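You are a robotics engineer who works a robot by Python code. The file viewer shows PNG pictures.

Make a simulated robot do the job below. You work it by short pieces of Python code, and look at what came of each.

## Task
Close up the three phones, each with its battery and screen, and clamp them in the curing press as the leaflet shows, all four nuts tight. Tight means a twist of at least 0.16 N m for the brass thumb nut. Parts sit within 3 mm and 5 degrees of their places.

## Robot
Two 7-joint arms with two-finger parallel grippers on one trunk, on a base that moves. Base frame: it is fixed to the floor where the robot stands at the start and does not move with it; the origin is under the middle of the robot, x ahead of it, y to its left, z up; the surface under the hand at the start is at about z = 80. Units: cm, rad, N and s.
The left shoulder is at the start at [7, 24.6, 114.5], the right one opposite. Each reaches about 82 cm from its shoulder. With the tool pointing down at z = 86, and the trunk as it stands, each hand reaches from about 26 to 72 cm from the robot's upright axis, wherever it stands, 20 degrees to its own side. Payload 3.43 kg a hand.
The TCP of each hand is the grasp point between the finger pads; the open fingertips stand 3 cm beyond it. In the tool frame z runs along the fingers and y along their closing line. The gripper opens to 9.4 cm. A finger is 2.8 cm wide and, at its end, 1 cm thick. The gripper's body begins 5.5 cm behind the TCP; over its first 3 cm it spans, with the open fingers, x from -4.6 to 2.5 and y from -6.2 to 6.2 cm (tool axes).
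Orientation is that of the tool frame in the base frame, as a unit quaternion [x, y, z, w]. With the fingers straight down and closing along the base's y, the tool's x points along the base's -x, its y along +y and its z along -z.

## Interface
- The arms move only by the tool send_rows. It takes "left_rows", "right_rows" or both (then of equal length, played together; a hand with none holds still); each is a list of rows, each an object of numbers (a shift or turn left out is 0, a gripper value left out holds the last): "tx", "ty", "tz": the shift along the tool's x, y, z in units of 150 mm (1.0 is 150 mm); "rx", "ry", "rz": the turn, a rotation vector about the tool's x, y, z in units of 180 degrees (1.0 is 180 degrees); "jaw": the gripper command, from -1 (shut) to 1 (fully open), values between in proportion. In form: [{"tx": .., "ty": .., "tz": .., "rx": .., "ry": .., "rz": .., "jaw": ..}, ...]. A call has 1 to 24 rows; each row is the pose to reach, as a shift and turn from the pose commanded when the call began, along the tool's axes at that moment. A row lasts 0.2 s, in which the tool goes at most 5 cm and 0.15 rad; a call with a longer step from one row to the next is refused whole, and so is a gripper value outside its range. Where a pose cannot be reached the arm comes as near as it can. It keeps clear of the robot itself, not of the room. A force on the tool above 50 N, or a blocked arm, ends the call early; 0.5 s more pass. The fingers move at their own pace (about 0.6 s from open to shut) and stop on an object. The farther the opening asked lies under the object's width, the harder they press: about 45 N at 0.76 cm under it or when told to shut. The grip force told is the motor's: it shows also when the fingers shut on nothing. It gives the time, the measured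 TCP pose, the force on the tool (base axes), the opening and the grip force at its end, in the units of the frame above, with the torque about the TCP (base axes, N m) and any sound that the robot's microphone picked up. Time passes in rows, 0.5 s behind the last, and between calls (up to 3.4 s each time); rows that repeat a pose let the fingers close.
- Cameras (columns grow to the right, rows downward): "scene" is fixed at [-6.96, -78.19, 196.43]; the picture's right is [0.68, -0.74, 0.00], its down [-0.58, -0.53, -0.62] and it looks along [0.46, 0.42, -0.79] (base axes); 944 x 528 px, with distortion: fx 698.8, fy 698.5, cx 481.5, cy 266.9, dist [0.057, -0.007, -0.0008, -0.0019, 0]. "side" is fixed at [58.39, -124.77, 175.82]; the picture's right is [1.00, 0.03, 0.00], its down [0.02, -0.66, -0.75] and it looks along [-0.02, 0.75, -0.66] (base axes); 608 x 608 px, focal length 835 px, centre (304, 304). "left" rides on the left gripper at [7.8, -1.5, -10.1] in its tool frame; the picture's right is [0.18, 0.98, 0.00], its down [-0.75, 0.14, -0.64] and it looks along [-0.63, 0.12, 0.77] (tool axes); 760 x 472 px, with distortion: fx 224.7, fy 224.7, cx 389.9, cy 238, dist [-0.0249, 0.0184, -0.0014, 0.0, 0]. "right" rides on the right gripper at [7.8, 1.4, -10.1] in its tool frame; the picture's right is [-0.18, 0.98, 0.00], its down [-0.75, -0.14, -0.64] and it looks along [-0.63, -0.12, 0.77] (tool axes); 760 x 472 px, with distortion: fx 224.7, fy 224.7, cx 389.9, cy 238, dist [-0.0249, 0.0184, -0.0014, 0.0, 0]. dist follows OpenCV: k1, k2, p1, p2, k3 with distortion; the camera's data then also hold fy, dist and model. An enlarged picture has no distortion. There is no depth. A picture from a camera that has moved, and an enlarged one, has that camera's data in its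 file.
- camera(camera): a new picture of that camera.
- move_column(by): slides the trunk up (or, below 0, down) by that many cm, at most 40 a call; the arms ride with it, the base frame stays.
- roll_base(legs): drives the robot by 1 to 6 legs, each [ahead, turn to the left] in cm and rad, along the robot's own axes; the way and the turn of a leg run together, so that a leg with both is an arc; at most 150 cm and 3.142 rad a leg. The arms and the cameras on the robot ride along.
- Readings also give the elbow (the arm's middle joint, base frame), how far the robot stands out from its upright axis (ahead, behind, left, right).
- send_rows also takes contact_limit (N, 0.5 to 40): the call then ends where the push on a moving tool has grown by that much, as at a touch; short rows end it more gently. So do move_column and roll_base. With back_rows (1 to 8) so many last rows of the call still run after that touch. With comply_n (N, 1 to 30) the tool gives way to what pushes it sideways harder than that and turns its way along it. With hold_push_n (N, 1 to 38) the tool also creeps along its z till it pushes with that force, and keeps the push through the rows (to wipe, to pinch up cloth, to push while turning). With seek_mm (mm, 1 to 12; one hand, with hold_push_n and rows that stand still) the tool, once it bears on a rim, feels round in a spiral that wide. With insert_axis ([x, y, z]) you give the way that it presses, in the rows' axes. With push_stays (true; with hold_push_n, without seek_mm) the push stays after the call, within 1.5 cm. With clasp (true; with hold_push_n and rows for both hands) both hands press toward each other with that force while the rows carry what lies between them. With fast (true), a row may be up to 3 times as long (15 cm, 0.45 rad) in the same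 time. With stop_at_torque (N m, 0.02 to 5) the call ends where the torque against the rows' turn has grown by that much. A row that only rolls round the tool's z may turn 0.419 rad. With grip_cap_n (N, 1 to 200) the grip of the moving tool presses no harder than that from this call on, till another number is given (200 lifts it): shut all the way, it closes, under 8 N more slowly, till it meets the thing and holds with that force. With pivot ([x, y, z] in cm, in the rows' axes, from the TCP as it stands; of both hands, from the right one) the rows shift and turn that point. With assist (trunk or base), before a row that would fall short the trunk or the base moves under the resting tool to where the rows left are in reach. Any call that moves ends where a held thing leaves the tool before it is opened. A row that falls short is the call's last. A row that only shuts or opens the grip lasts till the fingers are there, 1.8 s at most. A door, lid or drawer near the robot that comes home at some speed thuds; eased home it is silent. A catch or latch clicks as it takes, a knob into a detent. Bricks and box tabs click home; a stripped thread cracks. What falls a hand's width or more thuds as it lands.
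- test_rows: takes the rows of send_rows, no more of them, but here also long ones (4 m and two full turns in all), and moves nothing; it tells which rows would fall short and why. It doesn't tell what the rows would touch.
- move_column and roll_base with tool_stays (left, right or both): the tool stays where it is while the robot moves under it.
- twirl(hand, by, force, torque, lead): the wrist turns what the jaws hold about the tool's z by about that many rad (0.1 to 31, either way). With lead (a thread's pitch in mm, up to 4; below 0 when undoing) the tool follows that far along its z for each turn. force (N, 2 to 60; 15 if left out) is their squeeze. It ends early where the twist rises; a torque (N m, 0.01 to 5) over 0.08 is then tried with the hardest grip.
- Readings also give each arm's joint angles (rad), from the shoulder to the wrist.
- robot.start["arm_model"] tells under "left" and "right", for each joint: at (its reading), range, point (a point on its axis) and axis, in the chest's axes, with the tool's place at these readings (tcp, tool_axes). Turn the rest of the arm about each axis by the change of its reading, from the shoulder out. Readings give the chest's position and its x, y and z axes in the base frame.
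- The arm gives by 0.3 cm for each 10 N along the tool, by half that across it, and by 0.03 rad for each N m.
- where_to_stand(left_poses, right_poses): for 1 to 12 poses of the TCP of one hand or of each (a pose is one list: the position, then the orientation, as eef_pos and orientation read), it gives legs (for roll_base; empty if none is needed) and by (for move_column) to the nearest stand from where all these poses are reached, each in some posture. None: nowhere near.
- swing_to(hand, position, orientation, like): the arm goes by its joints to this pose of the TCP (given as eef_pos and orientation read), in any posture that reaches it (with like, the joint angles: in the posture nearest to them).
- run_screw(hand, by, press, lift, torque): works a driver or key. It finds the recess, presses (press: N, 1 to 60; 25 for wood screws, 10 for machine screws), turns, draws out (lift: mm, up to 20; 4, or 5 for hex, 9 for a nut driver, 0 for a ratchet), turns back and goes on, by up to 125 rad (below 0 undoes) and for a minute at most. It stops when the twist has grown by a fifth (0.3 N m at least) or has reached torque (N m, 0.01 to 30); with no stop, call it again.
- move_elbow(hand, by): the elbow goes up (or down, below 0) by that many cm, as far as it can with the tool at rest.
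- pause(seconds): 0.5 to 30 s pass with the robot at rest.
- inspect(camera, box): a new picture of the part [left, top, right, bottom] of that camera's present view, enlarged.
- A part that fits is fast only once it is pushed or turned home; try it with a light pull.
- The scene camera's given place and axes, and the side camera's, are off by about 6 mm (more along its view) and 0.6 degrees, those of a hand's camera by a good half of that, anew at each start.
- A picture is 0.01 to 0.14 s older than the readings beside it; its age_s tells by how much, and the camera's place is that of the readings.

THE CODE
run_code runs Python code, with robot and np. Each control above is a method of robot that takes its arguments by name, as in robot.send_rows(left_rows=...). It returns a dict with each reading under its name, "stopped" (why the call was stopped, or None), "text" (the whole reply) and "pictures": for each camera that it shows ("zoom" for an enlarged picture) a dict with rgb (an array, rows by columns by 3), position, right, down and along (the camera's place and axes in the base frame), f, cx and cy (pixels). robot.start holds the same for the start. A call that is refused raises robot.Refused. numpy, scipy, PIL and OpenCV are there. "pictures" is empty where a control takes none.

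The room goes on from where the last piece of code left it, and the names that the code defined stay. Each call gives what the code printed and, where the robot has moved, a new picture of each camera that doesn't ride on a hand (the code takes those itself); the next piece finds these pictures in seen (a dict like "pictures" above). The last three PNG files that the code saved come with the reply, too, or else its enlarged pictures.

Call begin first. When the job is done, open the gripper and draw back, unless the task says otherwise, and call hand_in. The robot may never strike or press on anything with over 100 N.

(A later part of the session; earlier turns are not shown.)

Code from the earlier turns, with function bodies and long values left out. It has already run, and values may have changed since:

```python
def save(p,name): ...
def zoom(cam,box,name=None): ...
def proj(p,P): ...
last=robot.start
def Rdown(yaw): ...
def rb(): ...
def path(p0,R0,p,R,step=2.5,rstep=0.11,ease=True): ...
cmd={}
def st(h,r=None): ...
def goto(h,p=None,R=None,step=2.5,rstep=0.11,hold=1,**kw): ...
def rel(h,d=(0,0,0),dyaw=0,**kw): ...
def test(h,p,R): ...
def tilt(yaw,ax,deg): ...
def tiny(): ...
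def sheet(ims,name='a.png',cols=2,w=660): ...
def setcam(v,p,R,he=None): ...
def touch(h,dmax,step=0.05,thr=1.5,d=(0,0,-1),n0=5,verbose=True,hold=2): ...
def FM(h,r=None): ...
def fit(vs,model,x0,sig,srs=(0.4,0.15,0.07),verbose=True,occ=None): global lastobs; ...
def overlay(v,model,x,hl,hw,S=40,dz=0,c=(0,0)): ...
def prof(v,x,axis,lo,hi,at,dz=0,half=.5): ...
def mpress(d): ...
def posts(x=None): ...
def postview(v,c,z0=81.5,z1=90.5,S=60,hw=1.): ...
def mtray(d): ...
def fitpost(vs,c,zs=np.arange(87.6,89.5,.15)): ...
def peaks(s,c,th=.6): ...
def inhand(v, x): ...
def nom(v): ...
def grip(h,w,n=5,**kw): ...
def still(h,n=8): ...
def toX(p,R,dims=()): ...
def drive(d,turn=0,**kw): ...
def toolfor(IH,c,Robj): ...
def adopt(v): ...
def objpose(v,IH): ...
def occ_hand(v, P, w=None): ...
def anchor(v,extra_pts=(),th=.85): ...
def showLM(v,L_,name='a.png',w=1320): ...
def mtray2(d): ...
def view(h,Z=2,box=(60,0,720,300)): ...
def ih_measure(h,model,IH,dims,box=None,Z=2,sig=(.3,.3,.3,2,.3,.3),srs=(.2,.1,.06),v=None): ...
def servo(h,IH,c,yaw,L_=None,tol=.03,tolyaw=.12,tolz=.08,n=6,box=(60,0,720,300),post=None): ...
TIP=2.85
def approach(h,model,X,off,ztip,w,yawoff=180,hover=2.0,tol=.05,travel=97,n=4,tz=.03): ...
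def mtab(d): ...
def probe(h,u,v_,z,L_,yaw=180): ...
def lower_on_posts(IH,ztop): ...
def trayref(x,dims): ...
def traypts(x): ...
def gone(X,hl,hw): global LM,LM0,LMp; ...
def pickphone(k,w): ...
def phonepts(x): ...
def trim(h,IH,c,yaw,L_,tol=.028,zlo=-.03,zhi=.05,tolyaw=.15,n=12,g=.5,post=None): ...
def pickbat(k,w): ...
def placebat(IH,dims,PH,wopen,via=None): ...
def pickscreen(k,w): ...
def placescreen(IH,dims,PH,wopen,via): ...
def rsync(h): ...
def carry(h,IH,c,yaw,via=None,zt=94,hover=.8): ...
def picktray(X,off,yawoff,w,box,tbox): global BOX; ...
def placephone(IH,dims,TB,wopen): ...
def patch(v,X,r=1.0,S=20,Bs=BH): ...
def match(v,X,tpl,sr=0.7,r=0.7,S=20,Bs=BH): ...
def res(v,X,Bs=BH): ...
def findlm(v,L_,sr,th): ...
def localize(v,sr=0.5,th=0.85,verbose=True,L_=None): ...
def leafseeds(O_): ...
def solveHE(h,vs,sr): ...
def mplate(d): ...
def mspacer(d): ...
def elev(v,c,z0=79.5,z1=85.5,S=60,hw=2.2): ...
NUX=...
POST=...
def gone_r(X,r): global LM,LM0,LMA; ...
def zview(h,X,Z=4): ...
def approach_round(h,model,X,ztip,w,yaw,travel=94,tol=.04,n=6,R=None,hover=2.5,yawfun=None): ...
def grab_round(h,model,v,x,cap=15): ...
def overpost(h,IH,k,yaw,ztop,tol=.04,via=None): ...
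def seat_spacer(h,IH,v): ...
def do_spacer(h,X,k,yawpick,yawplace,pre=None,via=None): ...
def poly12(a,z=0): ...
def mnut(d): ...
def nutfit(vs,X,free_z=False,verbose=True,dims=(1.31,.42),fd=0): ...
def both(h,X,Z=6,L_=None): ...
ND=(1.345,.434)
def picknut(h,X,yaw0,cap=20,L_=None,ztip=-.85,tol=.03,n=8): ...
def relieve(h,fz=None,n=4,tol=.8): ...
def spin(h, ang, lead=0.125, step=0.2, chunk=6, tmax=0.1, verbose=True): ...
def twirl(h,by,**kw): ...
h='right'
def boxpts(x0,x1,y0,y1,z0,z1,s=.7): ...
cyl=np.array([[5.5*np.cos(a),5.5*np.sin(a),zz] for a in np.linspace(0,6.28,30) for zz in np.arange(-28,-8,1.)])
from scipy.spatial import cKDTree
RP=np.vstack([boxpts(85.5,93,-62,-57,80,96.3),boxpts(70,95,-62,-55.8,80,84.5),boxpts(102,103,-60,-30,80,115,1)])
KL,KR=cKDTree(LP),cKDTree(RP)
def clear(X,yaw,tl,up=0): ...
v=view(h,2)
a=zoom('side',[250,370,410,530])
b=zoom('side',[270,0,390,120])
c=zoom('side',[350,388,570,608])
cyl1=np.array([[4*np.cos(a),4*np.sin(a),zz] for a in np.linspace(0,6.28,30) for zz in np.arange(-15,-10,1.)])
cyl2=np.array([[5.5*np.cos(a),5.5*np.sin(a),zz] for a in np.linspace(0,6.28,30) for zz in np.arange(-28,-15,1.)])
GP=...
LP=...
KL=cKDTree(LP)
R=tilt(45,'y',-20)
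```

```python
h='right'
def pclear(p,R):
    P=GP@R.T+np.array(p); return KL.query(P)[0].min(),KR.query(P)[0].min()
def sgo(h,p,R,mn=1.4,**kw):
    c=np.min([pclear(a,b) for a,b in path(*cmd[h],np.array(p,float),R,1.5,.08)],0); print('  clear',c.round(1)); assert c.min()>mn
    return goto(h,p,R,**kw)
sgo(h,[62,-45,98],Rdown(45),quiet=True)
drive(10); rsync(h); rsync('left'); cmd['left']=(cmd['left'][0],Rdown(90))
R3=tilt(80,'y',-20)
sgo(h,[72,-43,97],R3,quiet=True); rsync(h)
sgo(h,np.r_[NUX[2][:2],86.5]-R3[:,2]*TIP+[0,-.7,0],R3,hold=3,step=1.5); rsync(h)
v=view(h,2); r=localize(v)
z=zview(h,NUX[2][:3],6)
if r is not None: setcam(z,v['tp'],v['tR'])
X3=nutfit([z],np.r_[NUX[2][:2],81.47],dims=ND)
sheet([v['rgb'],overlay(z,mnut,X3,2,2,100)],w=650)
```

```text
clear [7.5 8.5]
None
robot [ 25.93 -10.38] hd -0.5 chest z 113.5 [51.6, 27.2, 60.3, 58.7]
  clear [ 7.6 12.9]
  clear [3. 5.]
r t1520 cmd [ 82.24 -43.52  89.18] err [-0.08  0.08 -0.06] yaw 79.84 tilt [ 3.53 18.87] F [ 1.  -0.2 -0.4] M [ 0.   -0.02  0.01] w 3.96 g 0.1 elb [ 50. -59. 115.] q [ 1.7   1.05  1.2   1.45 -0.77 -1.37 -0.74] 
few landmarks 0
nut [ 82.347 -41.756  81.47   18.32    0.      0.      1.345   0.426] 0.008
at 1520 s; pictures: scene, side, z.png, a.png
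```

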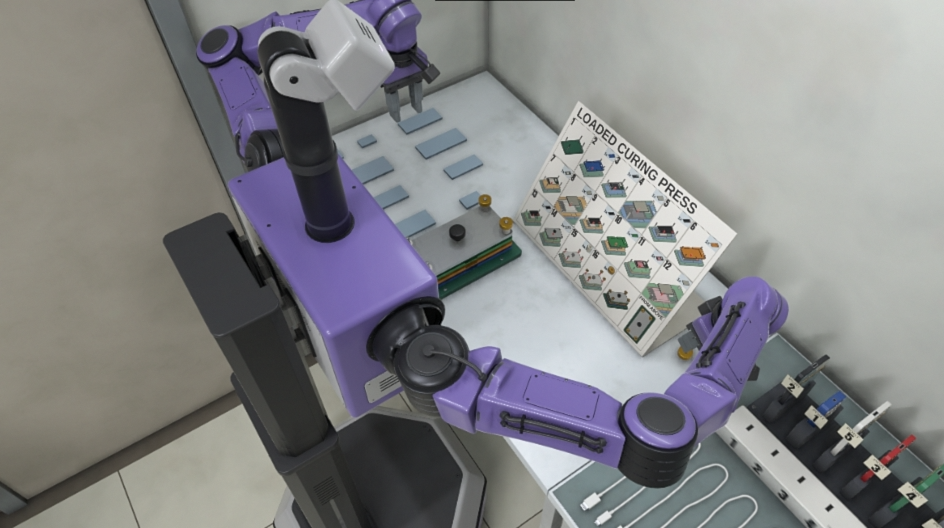

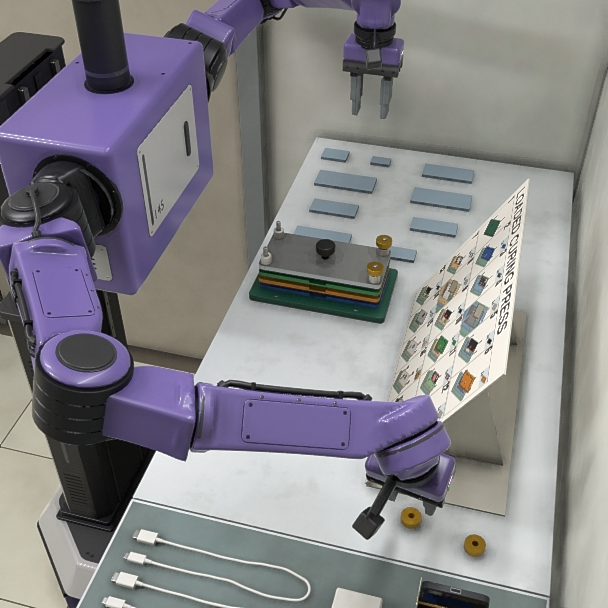

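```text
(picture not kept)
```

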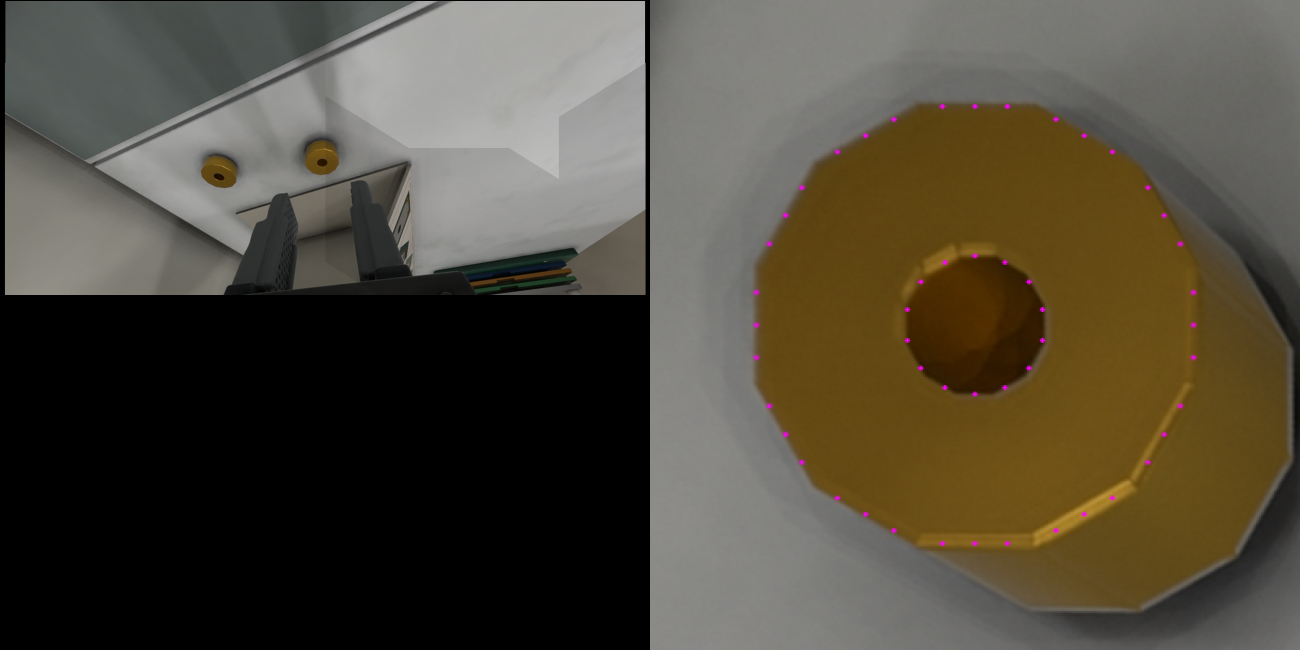

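```python
h='right'
z4=zview(h,[91,-43.9,81.47],6); X4=nutfit([z4],np.r_[91,-43.9,81.47],dims=ND)
def tiltpick(h,X,yaw,tl=-20,ztip=80.78):
    R=tilt(yaw,'y',tl)
    tg=lambda x,zz: np.r_[x[:2],zz]-R[:,2]*TIP
    sgo(h,tg(X,82.7),R,step=1,hold=3,quiet=True); rsync(h)
    for k,zz in enumerate((ztip+.6,ztip,ztip)):
        z=zview(h,X[:3],6); X=fit([z],mnut,X,[1,1,0,5,0,0,0,0],srs=(.25,.1,.05),occ=occ_hand,verbose=False)
        e=tg(X,zz)-z['tp']; print('  off',e.round(2),'F',FM(h)[0].round(1))
        r=sgo(h,cmd[h][0]+e,R,step=.5,hold=3,quiet=True,contact_limit=4); assert not r['stopped']
    z=zview(h,X[:3],6); X=fit([z],mnut,X,[1,1,0,5,0,0,0,0],srs=(.25,.1,.05),occ=occ_hand,verbose=False)
    print('  off',(tg(X,ztip)-z['tp']).round(2)); st(h)
    return X,z
X3,z=tiltpick(h,X3,78.3)
s=zoom('side',[340,430,480,570]); sheet([z['rgb'],s['rgb']],w=650)
```

```text
nut [ 91.076 -43.779  81.47   22.462   0.      0.      1.345   0.43 ] 0.009
  clear [2.2 5.2]
  off [-0.08  0.08 -1.3 ] F [-0.3 -0.  -0.4]
  clear [2.  4.3]
  off [ 0.02 -0.02 -0.6 ] F [-0.3 -0.4  0.1]
  clear [1.9 3.7]
  off [-0.   -0.05  0.  ] F [0.2 0.2 0.4]
  clear [2.  3.7]
  off [0.04 0.05 0.  ]
r t1526 cmd [ 82.3  -42.74  83.46] err [-0.11  0.17 -0.16] yaw 78.30 tilt [ 3.86 18.75] F [ 0.6  1.1 -0.4] M [-0.01  0.01  0.  ] w 3.96 g 0.0 elb [ 51. -58. 113.] q [ 1.61  1.    1.16  1.41 -0.82 -1.21 -0.8 ]
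at 1526 s; pictures: scene, side, z.png, a.png
```

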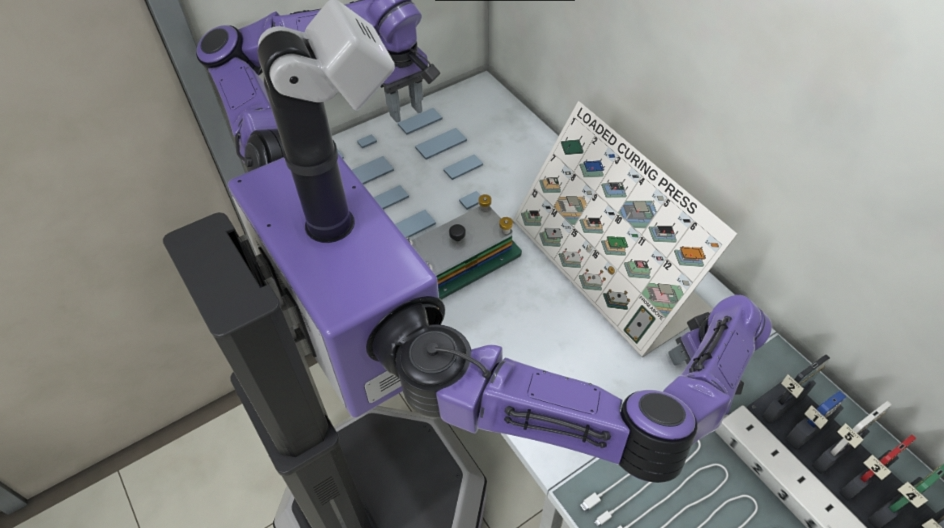

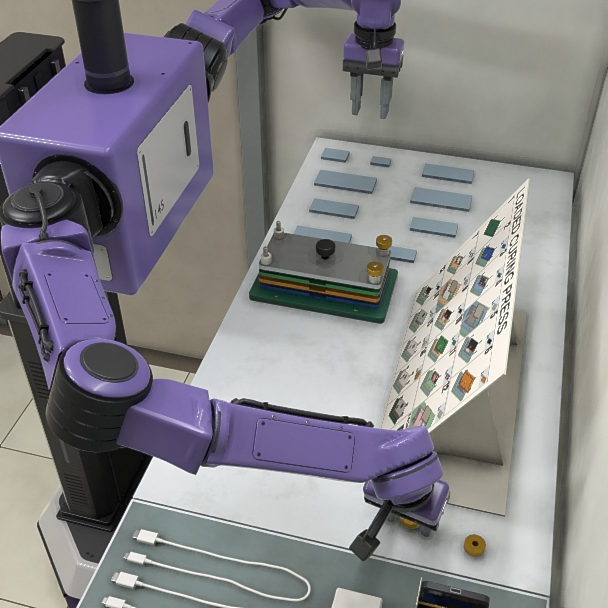

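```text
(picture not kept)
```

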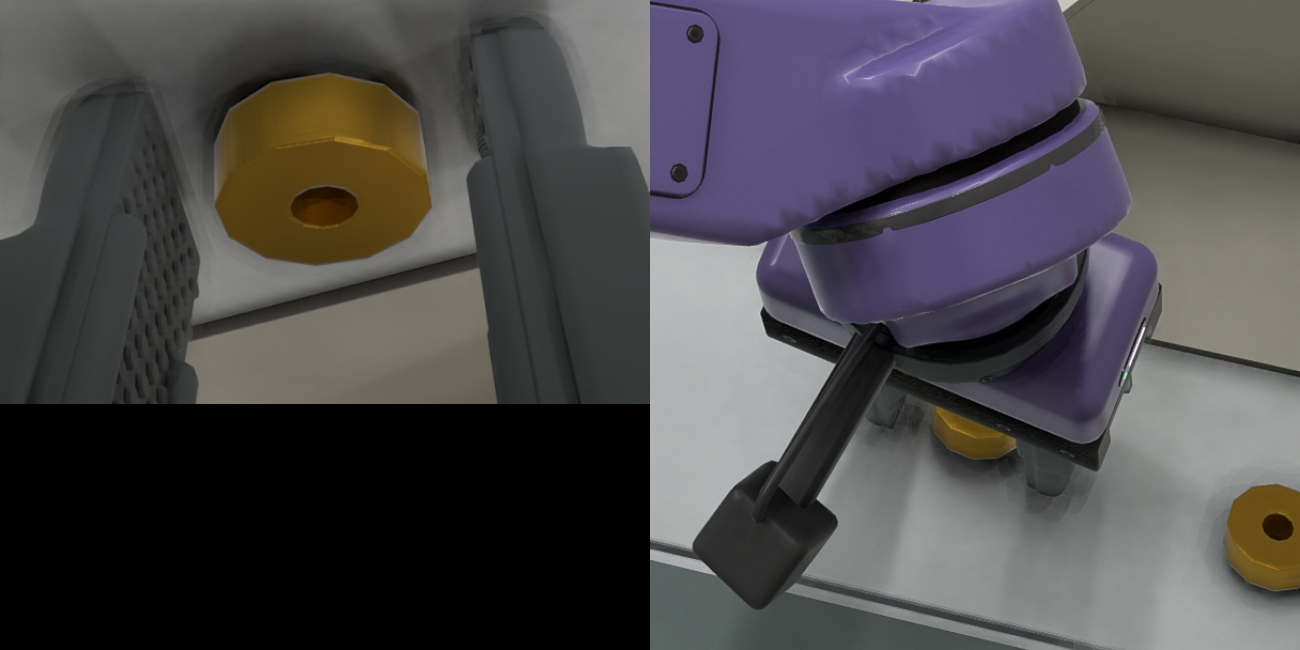

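```python
h='right'
def tiltmove(h,dest):
    zg=cmd[h][0][2]; R=cmd[h][1]
    grip(h,0,n=8,grip_cap_n=20)
    assert 2.3<last[h+'_gripper_width']<2.9
    sgo(h,cmd[h][0]+[0,-.6,3],R,step=.8,quiet=True,hold=2); z=zview(h,cmd[h][0]+R[:,2]*2,5)
    sgo(h,[66,cmd[h][0][1]-.5,zg+4],R,step=2,quiet=True)
    sgo(h,[dest[0],dest[1],zg+3],R,step=2,quiet=True); rsync(h)
    goto(h,[dest[0],dest[1],zg+.5],R,step=.8,hold=2,quiet=True)
    hit,log=touch(h,1.0,.06,1.5); st(h); assert hit
    return z
z=tiltmove(h,(64,-19)); save(z,'a.png')
```

```text
r t1528 cmd [ 82.3  -42.74  83.46] err [-0.08  0.17 -0.16] yaw 78.28 tilt [ 3.78 18.83] F [-0.4 -1.4 -0.2] M [ 0.   -0.01  0.03] w 2.73 g 16.6 elb [ 51. -58. 113.] q [ 1.61  1.    1.16  1.41 -0.82 -1.21 -0.8 ] 
  clear [2.1 4.1]
  clear [2.8 5.7]
  clear [7.  9.9]
F0 [-0.17 -0.22 -0.3 ] [ 0.014 -0.017 -0.03 ]
[[83.6   0.5   0.01  0.09 -0.01  0.01  0.07]
 [83.54  0.04  0.53 -0.26  0.01  0.02  0.01]
 [83.48 -0.74  0.43 -0.1  -0.02  0.03  0.02]
 [83.42  0.5   0.39 -0.37 -0.   -0.03 -0.01]
 [83.36 -0.11  0.24 -0.24 -0.05  0.02  0.06]
 [83.3   0.28  0.15  2.88 -0.03  0.02  0.01]]
r t1546 cmd [ 64.  -19.   83.3] err [-0.05  0.12  0.1 ] yaw 78.40 tilt [ 4.16 19.22] F [ 0.5 -1.1  3.1] M [-0.01  0.01 -0.02] w 2.73 g 16.9 elb [ 54. -55. 114.] q [ 1.62  0.85  1.11  2.2  -1.55 -1.    0.28]
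at 1546 s; pictures: scene, side, z.png, a.png
```

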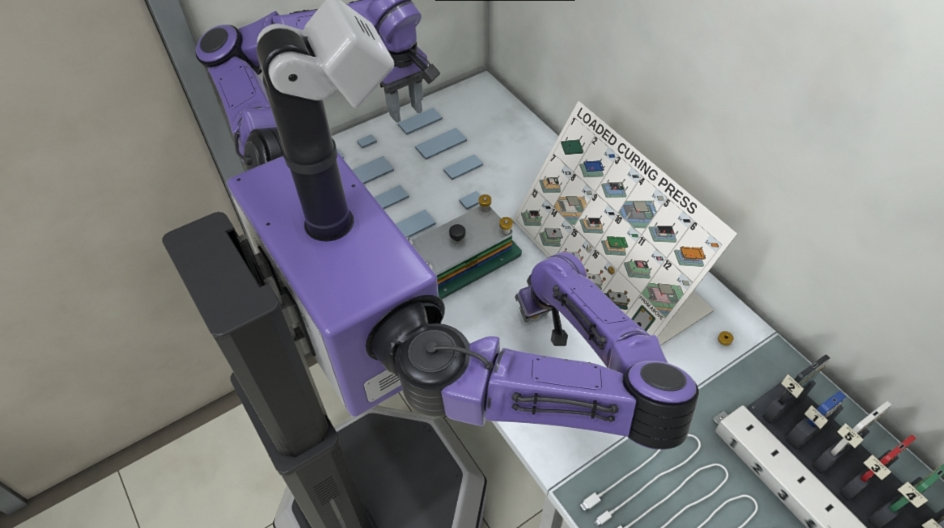

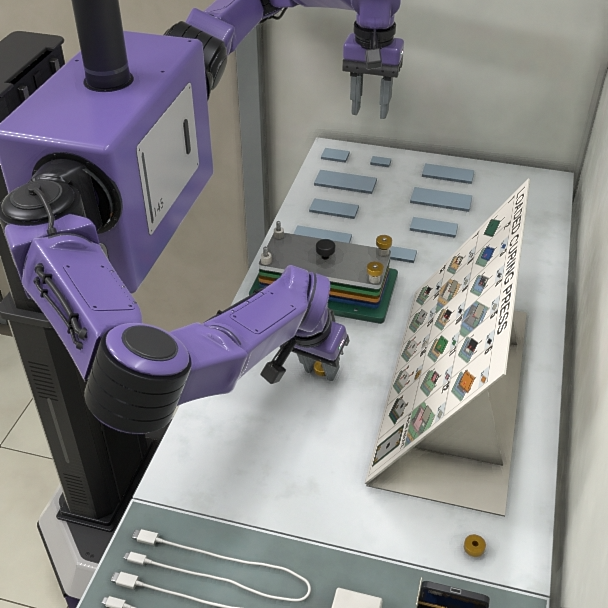

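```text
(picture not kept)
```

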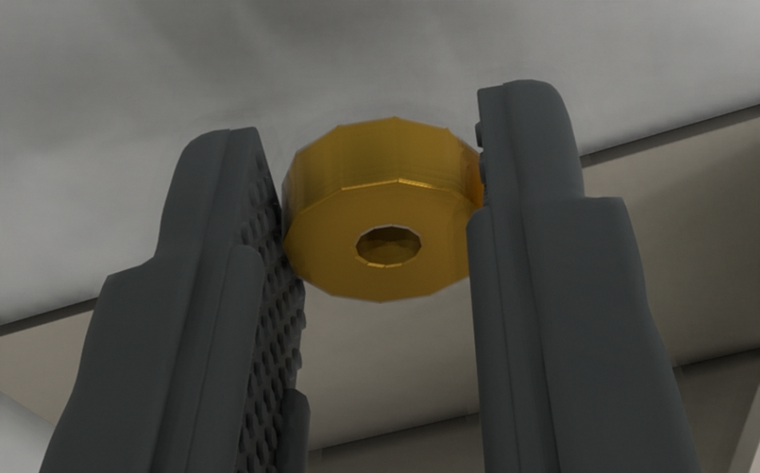

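```python
h='right'
grip(h,3.9,n=5,quiet=True); R=cmd[h][1]
P3=cmd[h][0]+R[:,2]*TIP
rel(h,(0,0,3),step=.8,hold=3,quiet=True)
z=zview(h,np.r_[P3[:2],81.47],6); X3b=nutfit([z],np.r_[P3[:2],81.47],dims=ND)
rel(h,(0,0,5),step=2,quiet=True)
R4=tilt(52.5,'y',-20)
sgo(h,[66,-45,91],R4,quiet=True)
sgo(h,[80,-45.5,89.5],R4,quiet=True,mn=1.3); rsync(h)
sgo(h,np.r_[X4[:2],86]-R4[:,2]*TIP+[-.5,0,0],R4,hold=3,step=1.2,mn=1.3,contact_limit=5); rsync(h)
z=zview(h,X4[:3],6); X4=nutfit([z],X4,dims=ND)
s=zoom('side',[380,440,548,608]); c=zoom('scene',[660,250,860,450]); sheet([z['rgb'],s['rgb'],c['rgb']],w=600)
```

```text
nut [ 64.166 -18.013  81.47   18.229   0.      0.      1.345   0.438] 0.008
  clear [8.9 9.2]
  clear [3.9 5.2]
  clear [2.8 3.5]
r t1561 cmd [ 89.98 -44.55  88.68] err [-0.04 -0.02  0.07] yaw 52.04 tilt [12.05 15.27] F [0.  0.3 0.5] M [-0.    0.02  0.02] w 3.91 g 0.1 elb [ 54. -55. 115.] q [ 1.69  0.85  1.16  1.16 -0.79 -1.22 -0.41] 
nut [ 91.037 -43.769  81.47   22.168   0.      0.      1.345   0.424] 0.009
at 1561 s; pictures: scene, side, z.png, a.png
```

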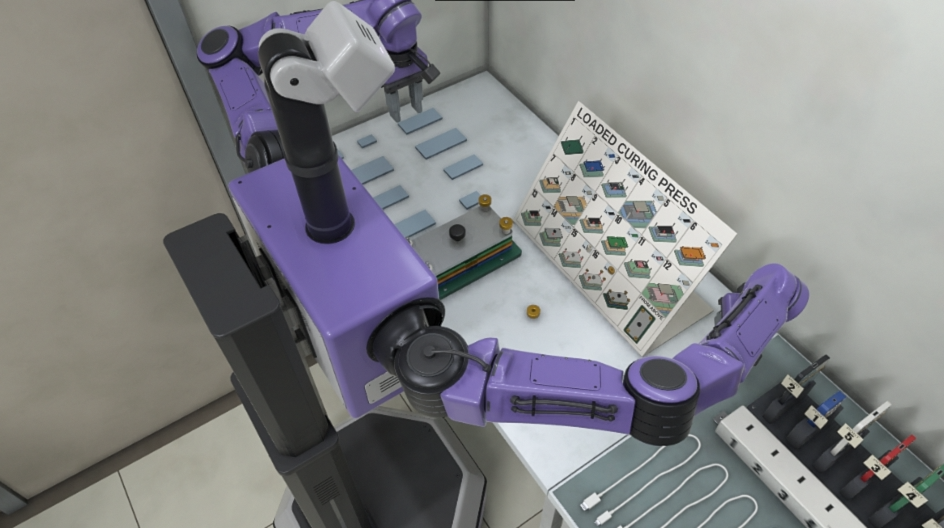

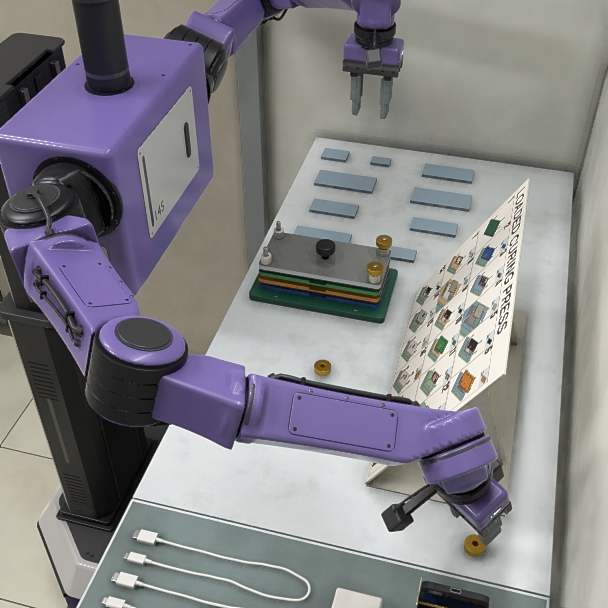

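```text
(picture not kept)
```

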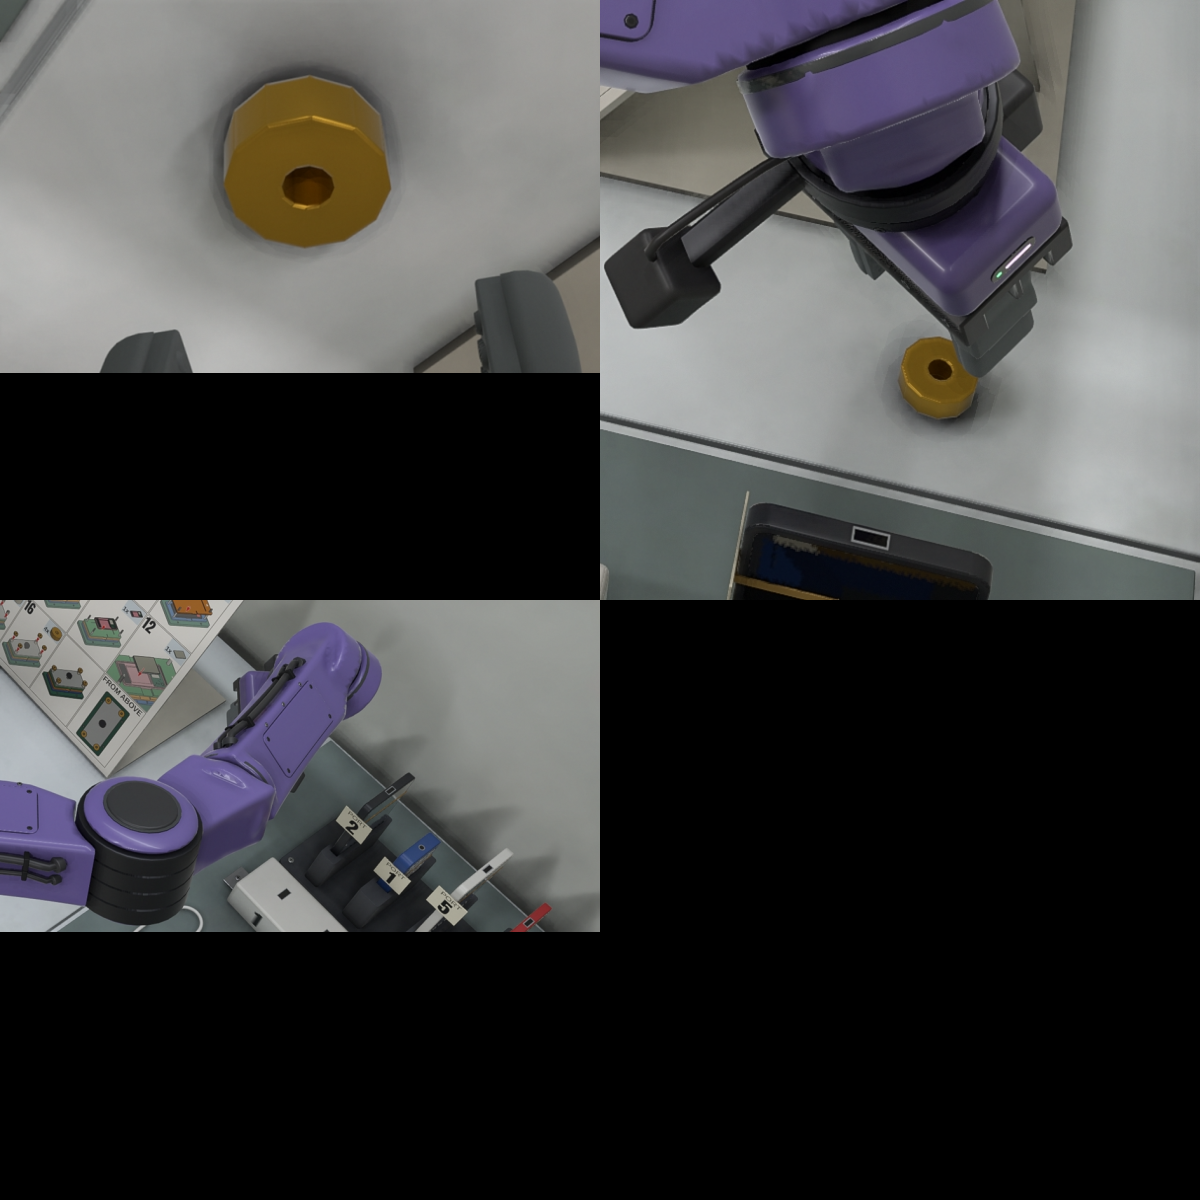

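```python
h='right'
X4,z=tiltpick(h,X4,52.2)
s=zoom('side',[380,440,548,608]); sheet([z['rgb'],s['rgb']],w=650)
```

```text
clear [3.1 3.2]
  off [-0.07  0.   -1.23] F [-0.1  0.  -0.3]
  clear [3.3 3.1]
  off [ 0.09  0.04 -0.6 ] F [ 0.2  0.1 -0.1]
  clear [3. 3.]
  off [-0.11 -0.06  0.  ] F [ 0.   0.4 -0.4]
  clear [3.1 2.9]
  off [ 0.03 -0.03  0.  ]
r t1567 cmd [ 90.41 -44.58  83.46] err [-0.15  0.08  0.  ] yaw 52.04 tilt [12.05 15.27] F [ 0.4  0.2 -0.1] M [ 0.06  0.   -0.02] w 3.91 g 0.0 elb [ 55. -54. 112.] q [ 1.59  0.8   1.14  1.08 -0.78 -1.12 -0.5 ]
at 1567 s; pictures: scene, side, z.png, a.png
```

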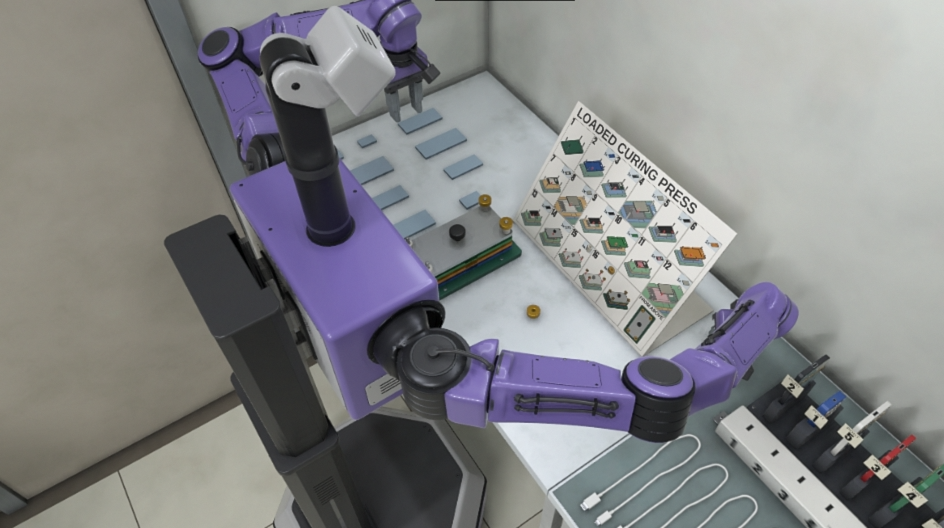

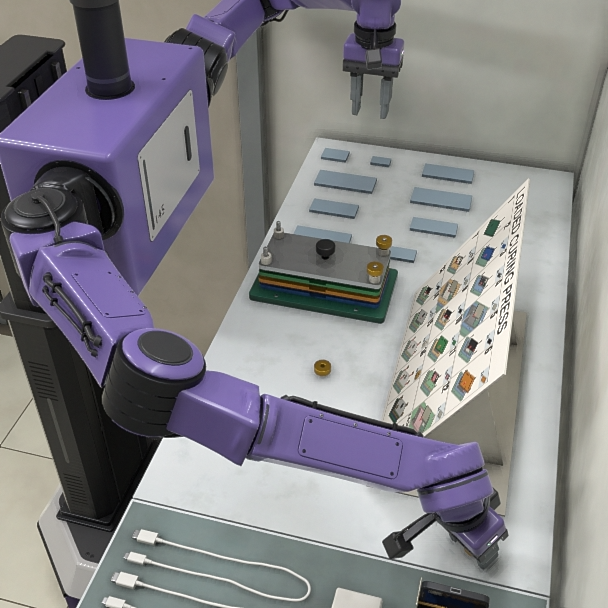

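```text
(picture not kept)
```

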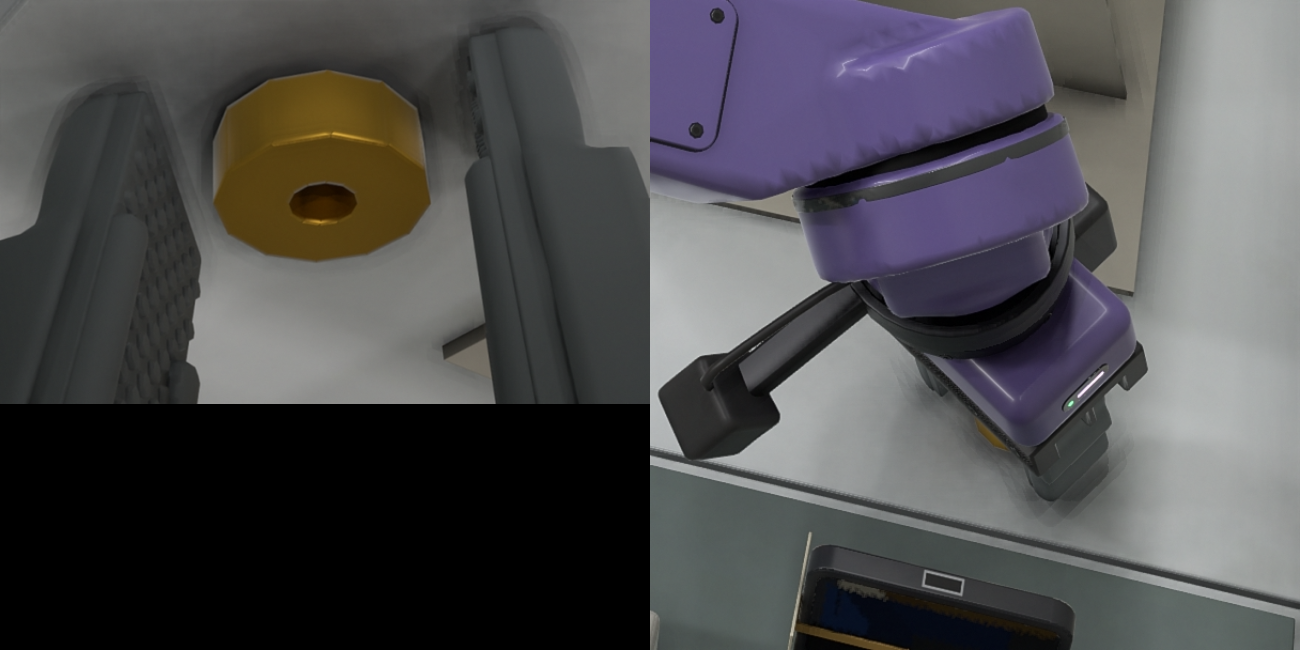

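```python
h='right'
z=tiltmove(h,(64,-29))
grip(h,3.9,n=5,quiet=True); R=cmd[h][1]
P4=cmd[h][0]+R[:,2]*TIP
rel(h,(0,0,3),step=.8,hold=3,quiet=True)
z=zview(h,np.r_[P4[:2],81.47],6); X4b=nutfit([z],np.r_[P4[:2],81.47],dims=ND)
rel(h,(0,0,8),step=2,quiet=True)
goto(h,[66,-25,97],45,quiet=True)
drive(-10); rsync(h); rsync('left'); cmd['left']=(cmd['left'][0],Rdown(90)); tiny()
```

```text
r t1570 cmd [ 90.41 -44.58  83.46] err [ 0.    0.07 -0.01] yaw 52.04 tilt [12.05 15.27] F [-0.4  0.7  1. ] M [-0.03  0.03 -0.01] w 2.61 g 17.0 elb [ 55. -54. 112.] q [ 1.6   0.8   1.14  1.08 -0.78 -1.13 -0.5 ] 
  clear [3.3 2.9]
  clear [3.4 3.1]
  clear [7.2 8. ]
F0 [ 0.09 -0.09 -0.49] [ 0.036 -0.022  0.01 ]
[[83.72 -0.2   0.28  0.28 -0.05  0.02 -0.01]
 [83.66 -0.22  0.13  0.32 -0.01 -0.02 -0.01]
 [83.6  -0.09 -0.09  0.34 -0.04  0.    0.  ]
 [83.54 -0.32 -0.07  0.36 -0.03  0.01  0.  ]
 [83.48  0.28  0.23  1.01 -0.04  0.   -0.04]
 [83.42 -0.12 -0.66  3.58  0.01  0.01 -0.03]]
r t1587 cmd [ 64.   -29.    83.42] err [-0.03  0.05  0.02] yaw 52.20 tilt [12.13 15.35] F [-0.4 -0.5  4. ] M [ 0.04 -0.01 -0.02] w 2.6 g 17.0 elb [ 45. -61. 113.] q [ 1.76  1.23  0.95  2.36 -1.68 -1.04  0.58] 
nut [ 64.649 -28.203  81.47   23.501   0.      0.      1.345   0.431] 0.008
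None
robot [ 15.93 -10.54] hd -0.3 chest z 112.89 [45.4, 27.2, 60.3, 51.4]
at 1595 s; pictures: scene, side, z.png
```

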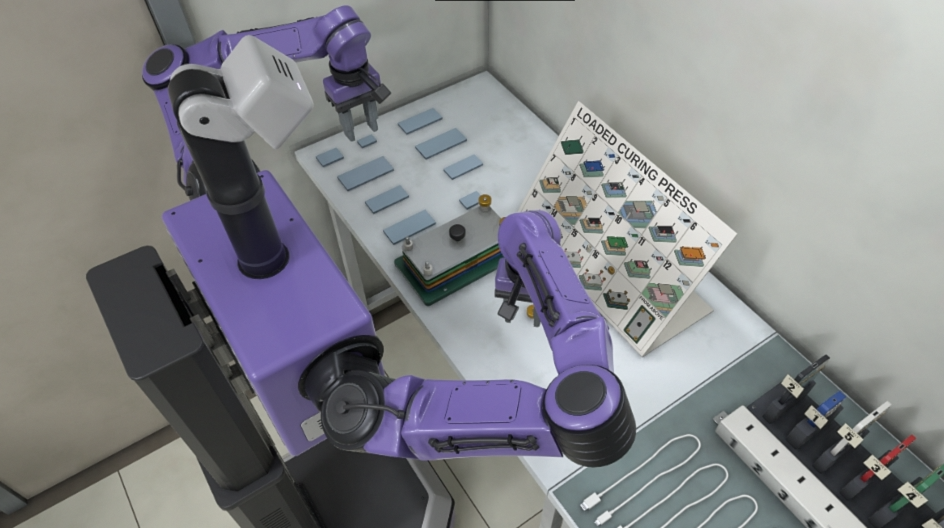

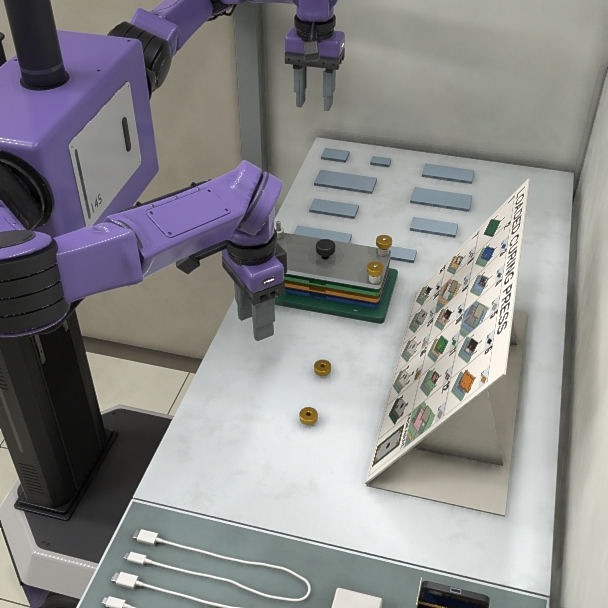

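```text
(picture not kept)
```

```python
h='right'
gone_r(X3,2); gone_r(X4,2)
goto(h,[64.2,-18,96],18.2,quiet=True,w=3.9); rsync(h)
IH3=picknut(h,X3b,18)
```

```text
yaw 18.2
few landmarks 0
  off [-0.015 -0.031 -1.202] yaw -0.1 lm None n 29
few landmarks 0
  off [ 0.077  0.01  -0.114] yaw -0.2 lm None n 29
few landmarks 0
  off [ 0.006 -0.008  0.082] yaw -0.2 lm None n 29
  inhand [-0.015  0.034  1.918] n 23
r t1608 cmd [ 64.2  -18.03  85.55] err [ 0.1   0.11 -0.16] yaw 18.31 tilt [-0.3 -0.2] F [ 0.2 -0.3 -1.5] M [-0.    0.02 -0.02] w 2.62 g 17.3 elb [ 50. -45. 119.] q [ 1.85  0.41  1.    1.71 -0.98 -1.3   1.21]
at 1608 s; pictures: scene, side, z.png, a.png
```

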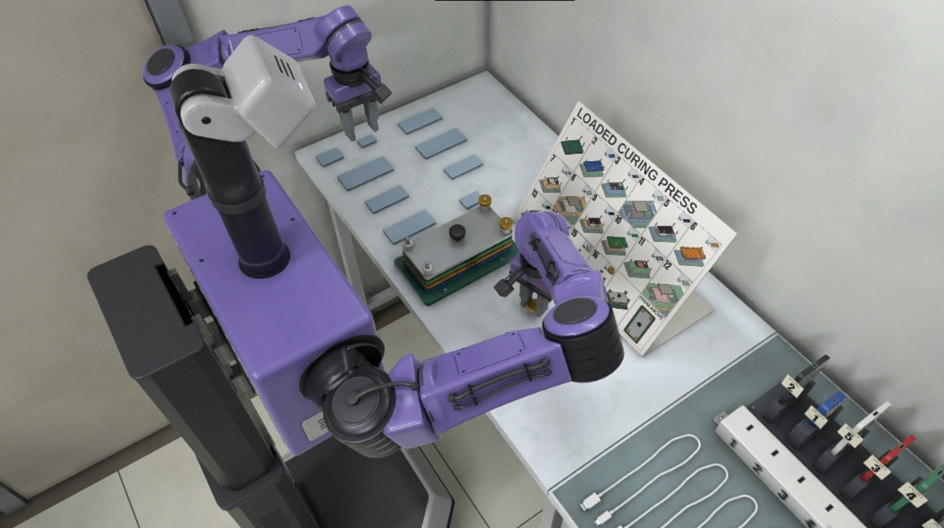

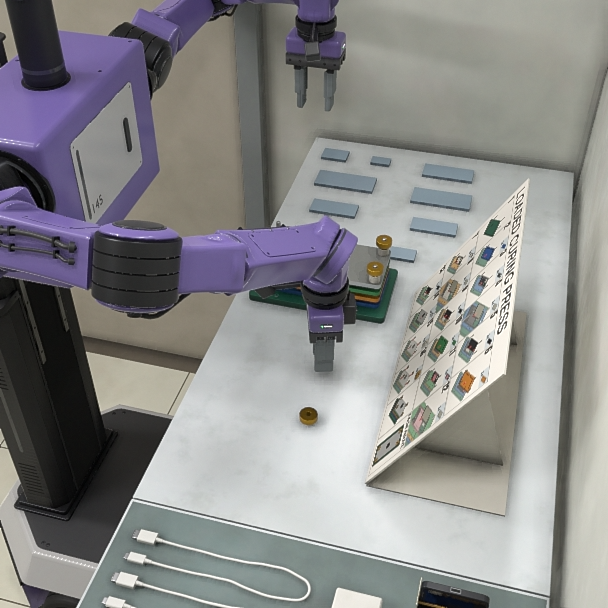

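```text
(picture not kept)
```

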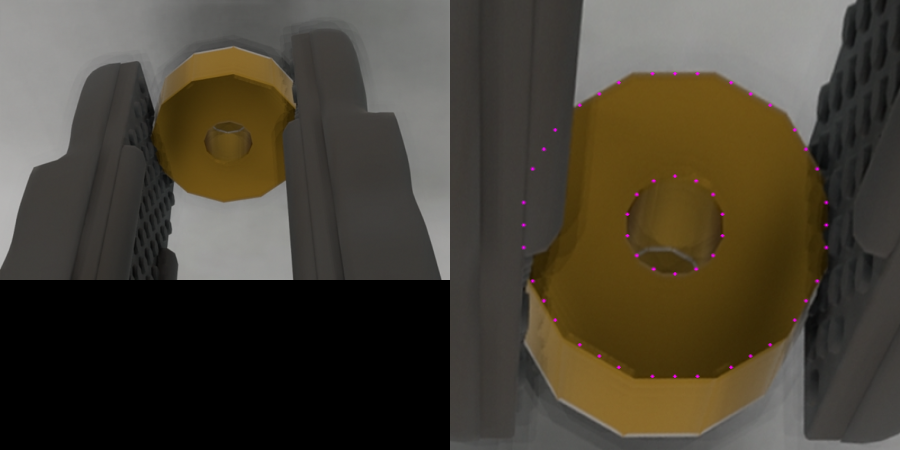

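```python
h='right'
rel(h,(0,0,11.5),step=2,quiet=True)
goto(h,[56,-10,97],110,quiet=True,rstep=.13)
print(test(h,[50,-1.7,93.5],215))
R=Rdown(215); c=np.r_[POST['NR'],92.3]
goto(h,np.r_[(c-R@IH3[0])[:2],97],R,quiet=True,rstep=.13); rsync(h)
goto(h,c-R@IH3[0],R,step=1,hold=3)
v=view(h,2); r=localize(v)
if r is not None: print(objpose(v,IH3).round(3))
save(v,'a.png')
```

```text
every row is in reach
r t1619 cmd [50.   -1.66 94.22] err [0.02 0.09 0.02] yaw -145.30 tilt [-0.05  0.1 ] F [ 0.1  0.2 -0.9] M [-0.04 -0.01  0.01] w 2.61 g 18.1 elb [ 52. -35. 110.] q [ 1.46  0.1   1.66  1.83 -0.96 -2.05 -1.34] 
few landmarks 1
at 1619 s; pictures: scene, side, z.png, a.png
```

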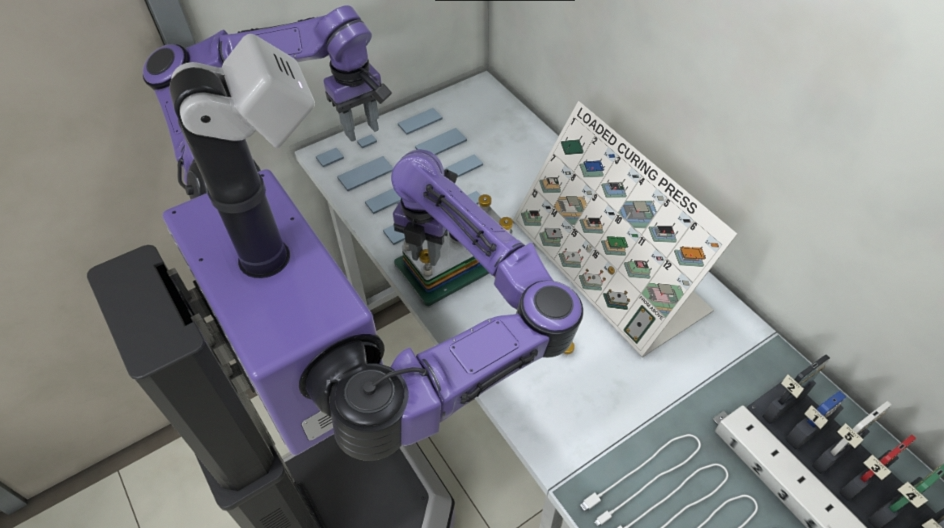

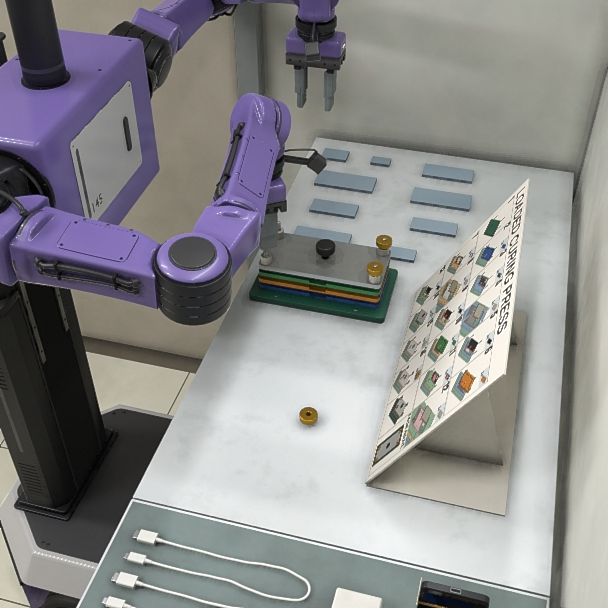

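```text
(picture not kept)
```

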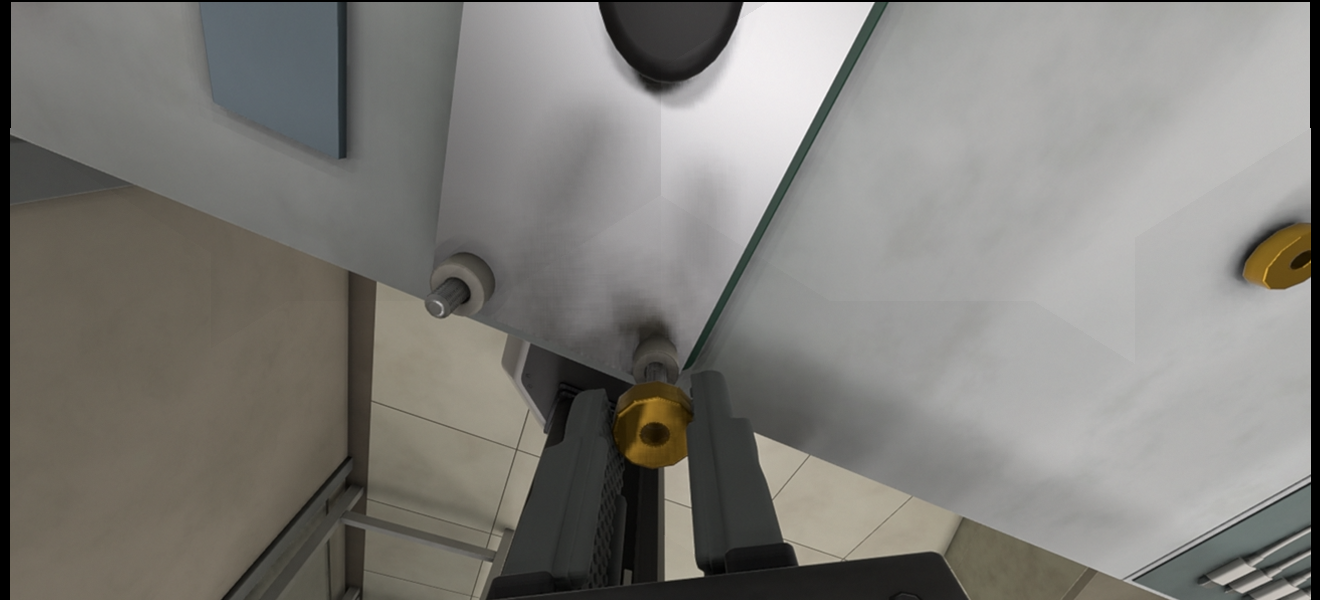

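```python
h='right'
import cv2
def tipview(h,k,Z=6,sc=3,half=55):
    z=zview(h,np.r_[POST[k],90.0],Z)
    c=proj(z,np.array([np.r_[POST[k],90.0]]))[0]; x0,y0=int(c[0])-half,int(c[1])-half
    im=cv2.resize(z['rgb'][y0:y0+2*half,x0:x0+2*half].copy(),None,fx=sc*2,fy=sc*2,interpolation=cv2.INTER_CUBIC)
    im=np.clip(im.astype(float)*1.5,0,255).astype(np.uint8)
    a=np.linspace(0,6.283,12,endpoint=False)
    for r_,zz,col in ((.2,90,(255,0,0)),(.3,89.9,(0,255,0)),(0,90,(255,0,255))):
        for q in proj(z,np.c_[POST[k][0]+r_*np.cos(a),POST[k][1]+r_*np.sin(a),np.full(12,zz)]):
            cv2.circle(im,(int((q[0]-x0+.5)*sc*2),int((q[1]-y0+.5)*sc*2)),2,col,-1)
    return z,im
rel(h,(0,0,1.6),hold=3,quiet=True)
z1,i1=tipview(h,'NR'); z2,i2=tipview(h,'NL')
print(z1['tp'].round(3),z2['tp'].round(3),cmd[h][0].round(3),z1['f'])
sheet([i1,i2],w=660)
```

```text
[50.005 -1.656 95.818] [50.005 -1.656 95.818] [50.005 -1.656 95.818] 1339.1
at 1620 s; pictures: scene, side, z.png, a.png
```

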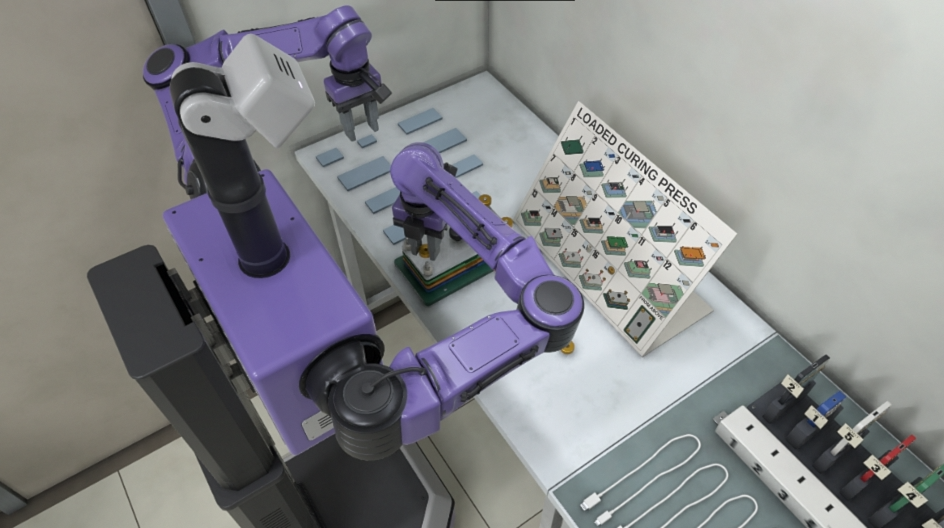

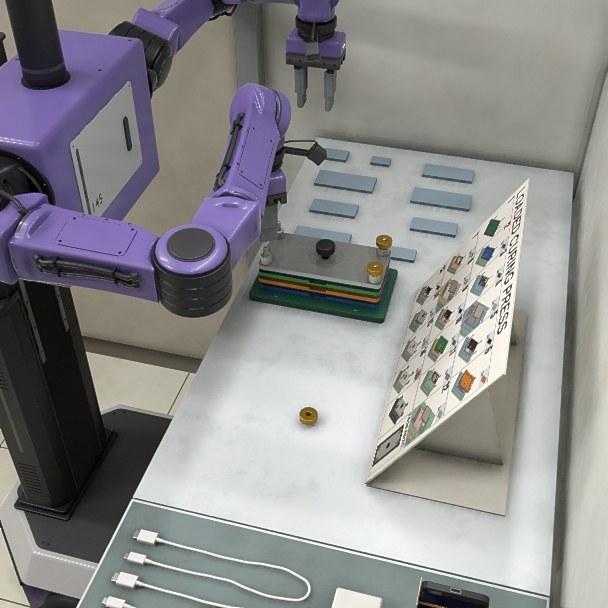

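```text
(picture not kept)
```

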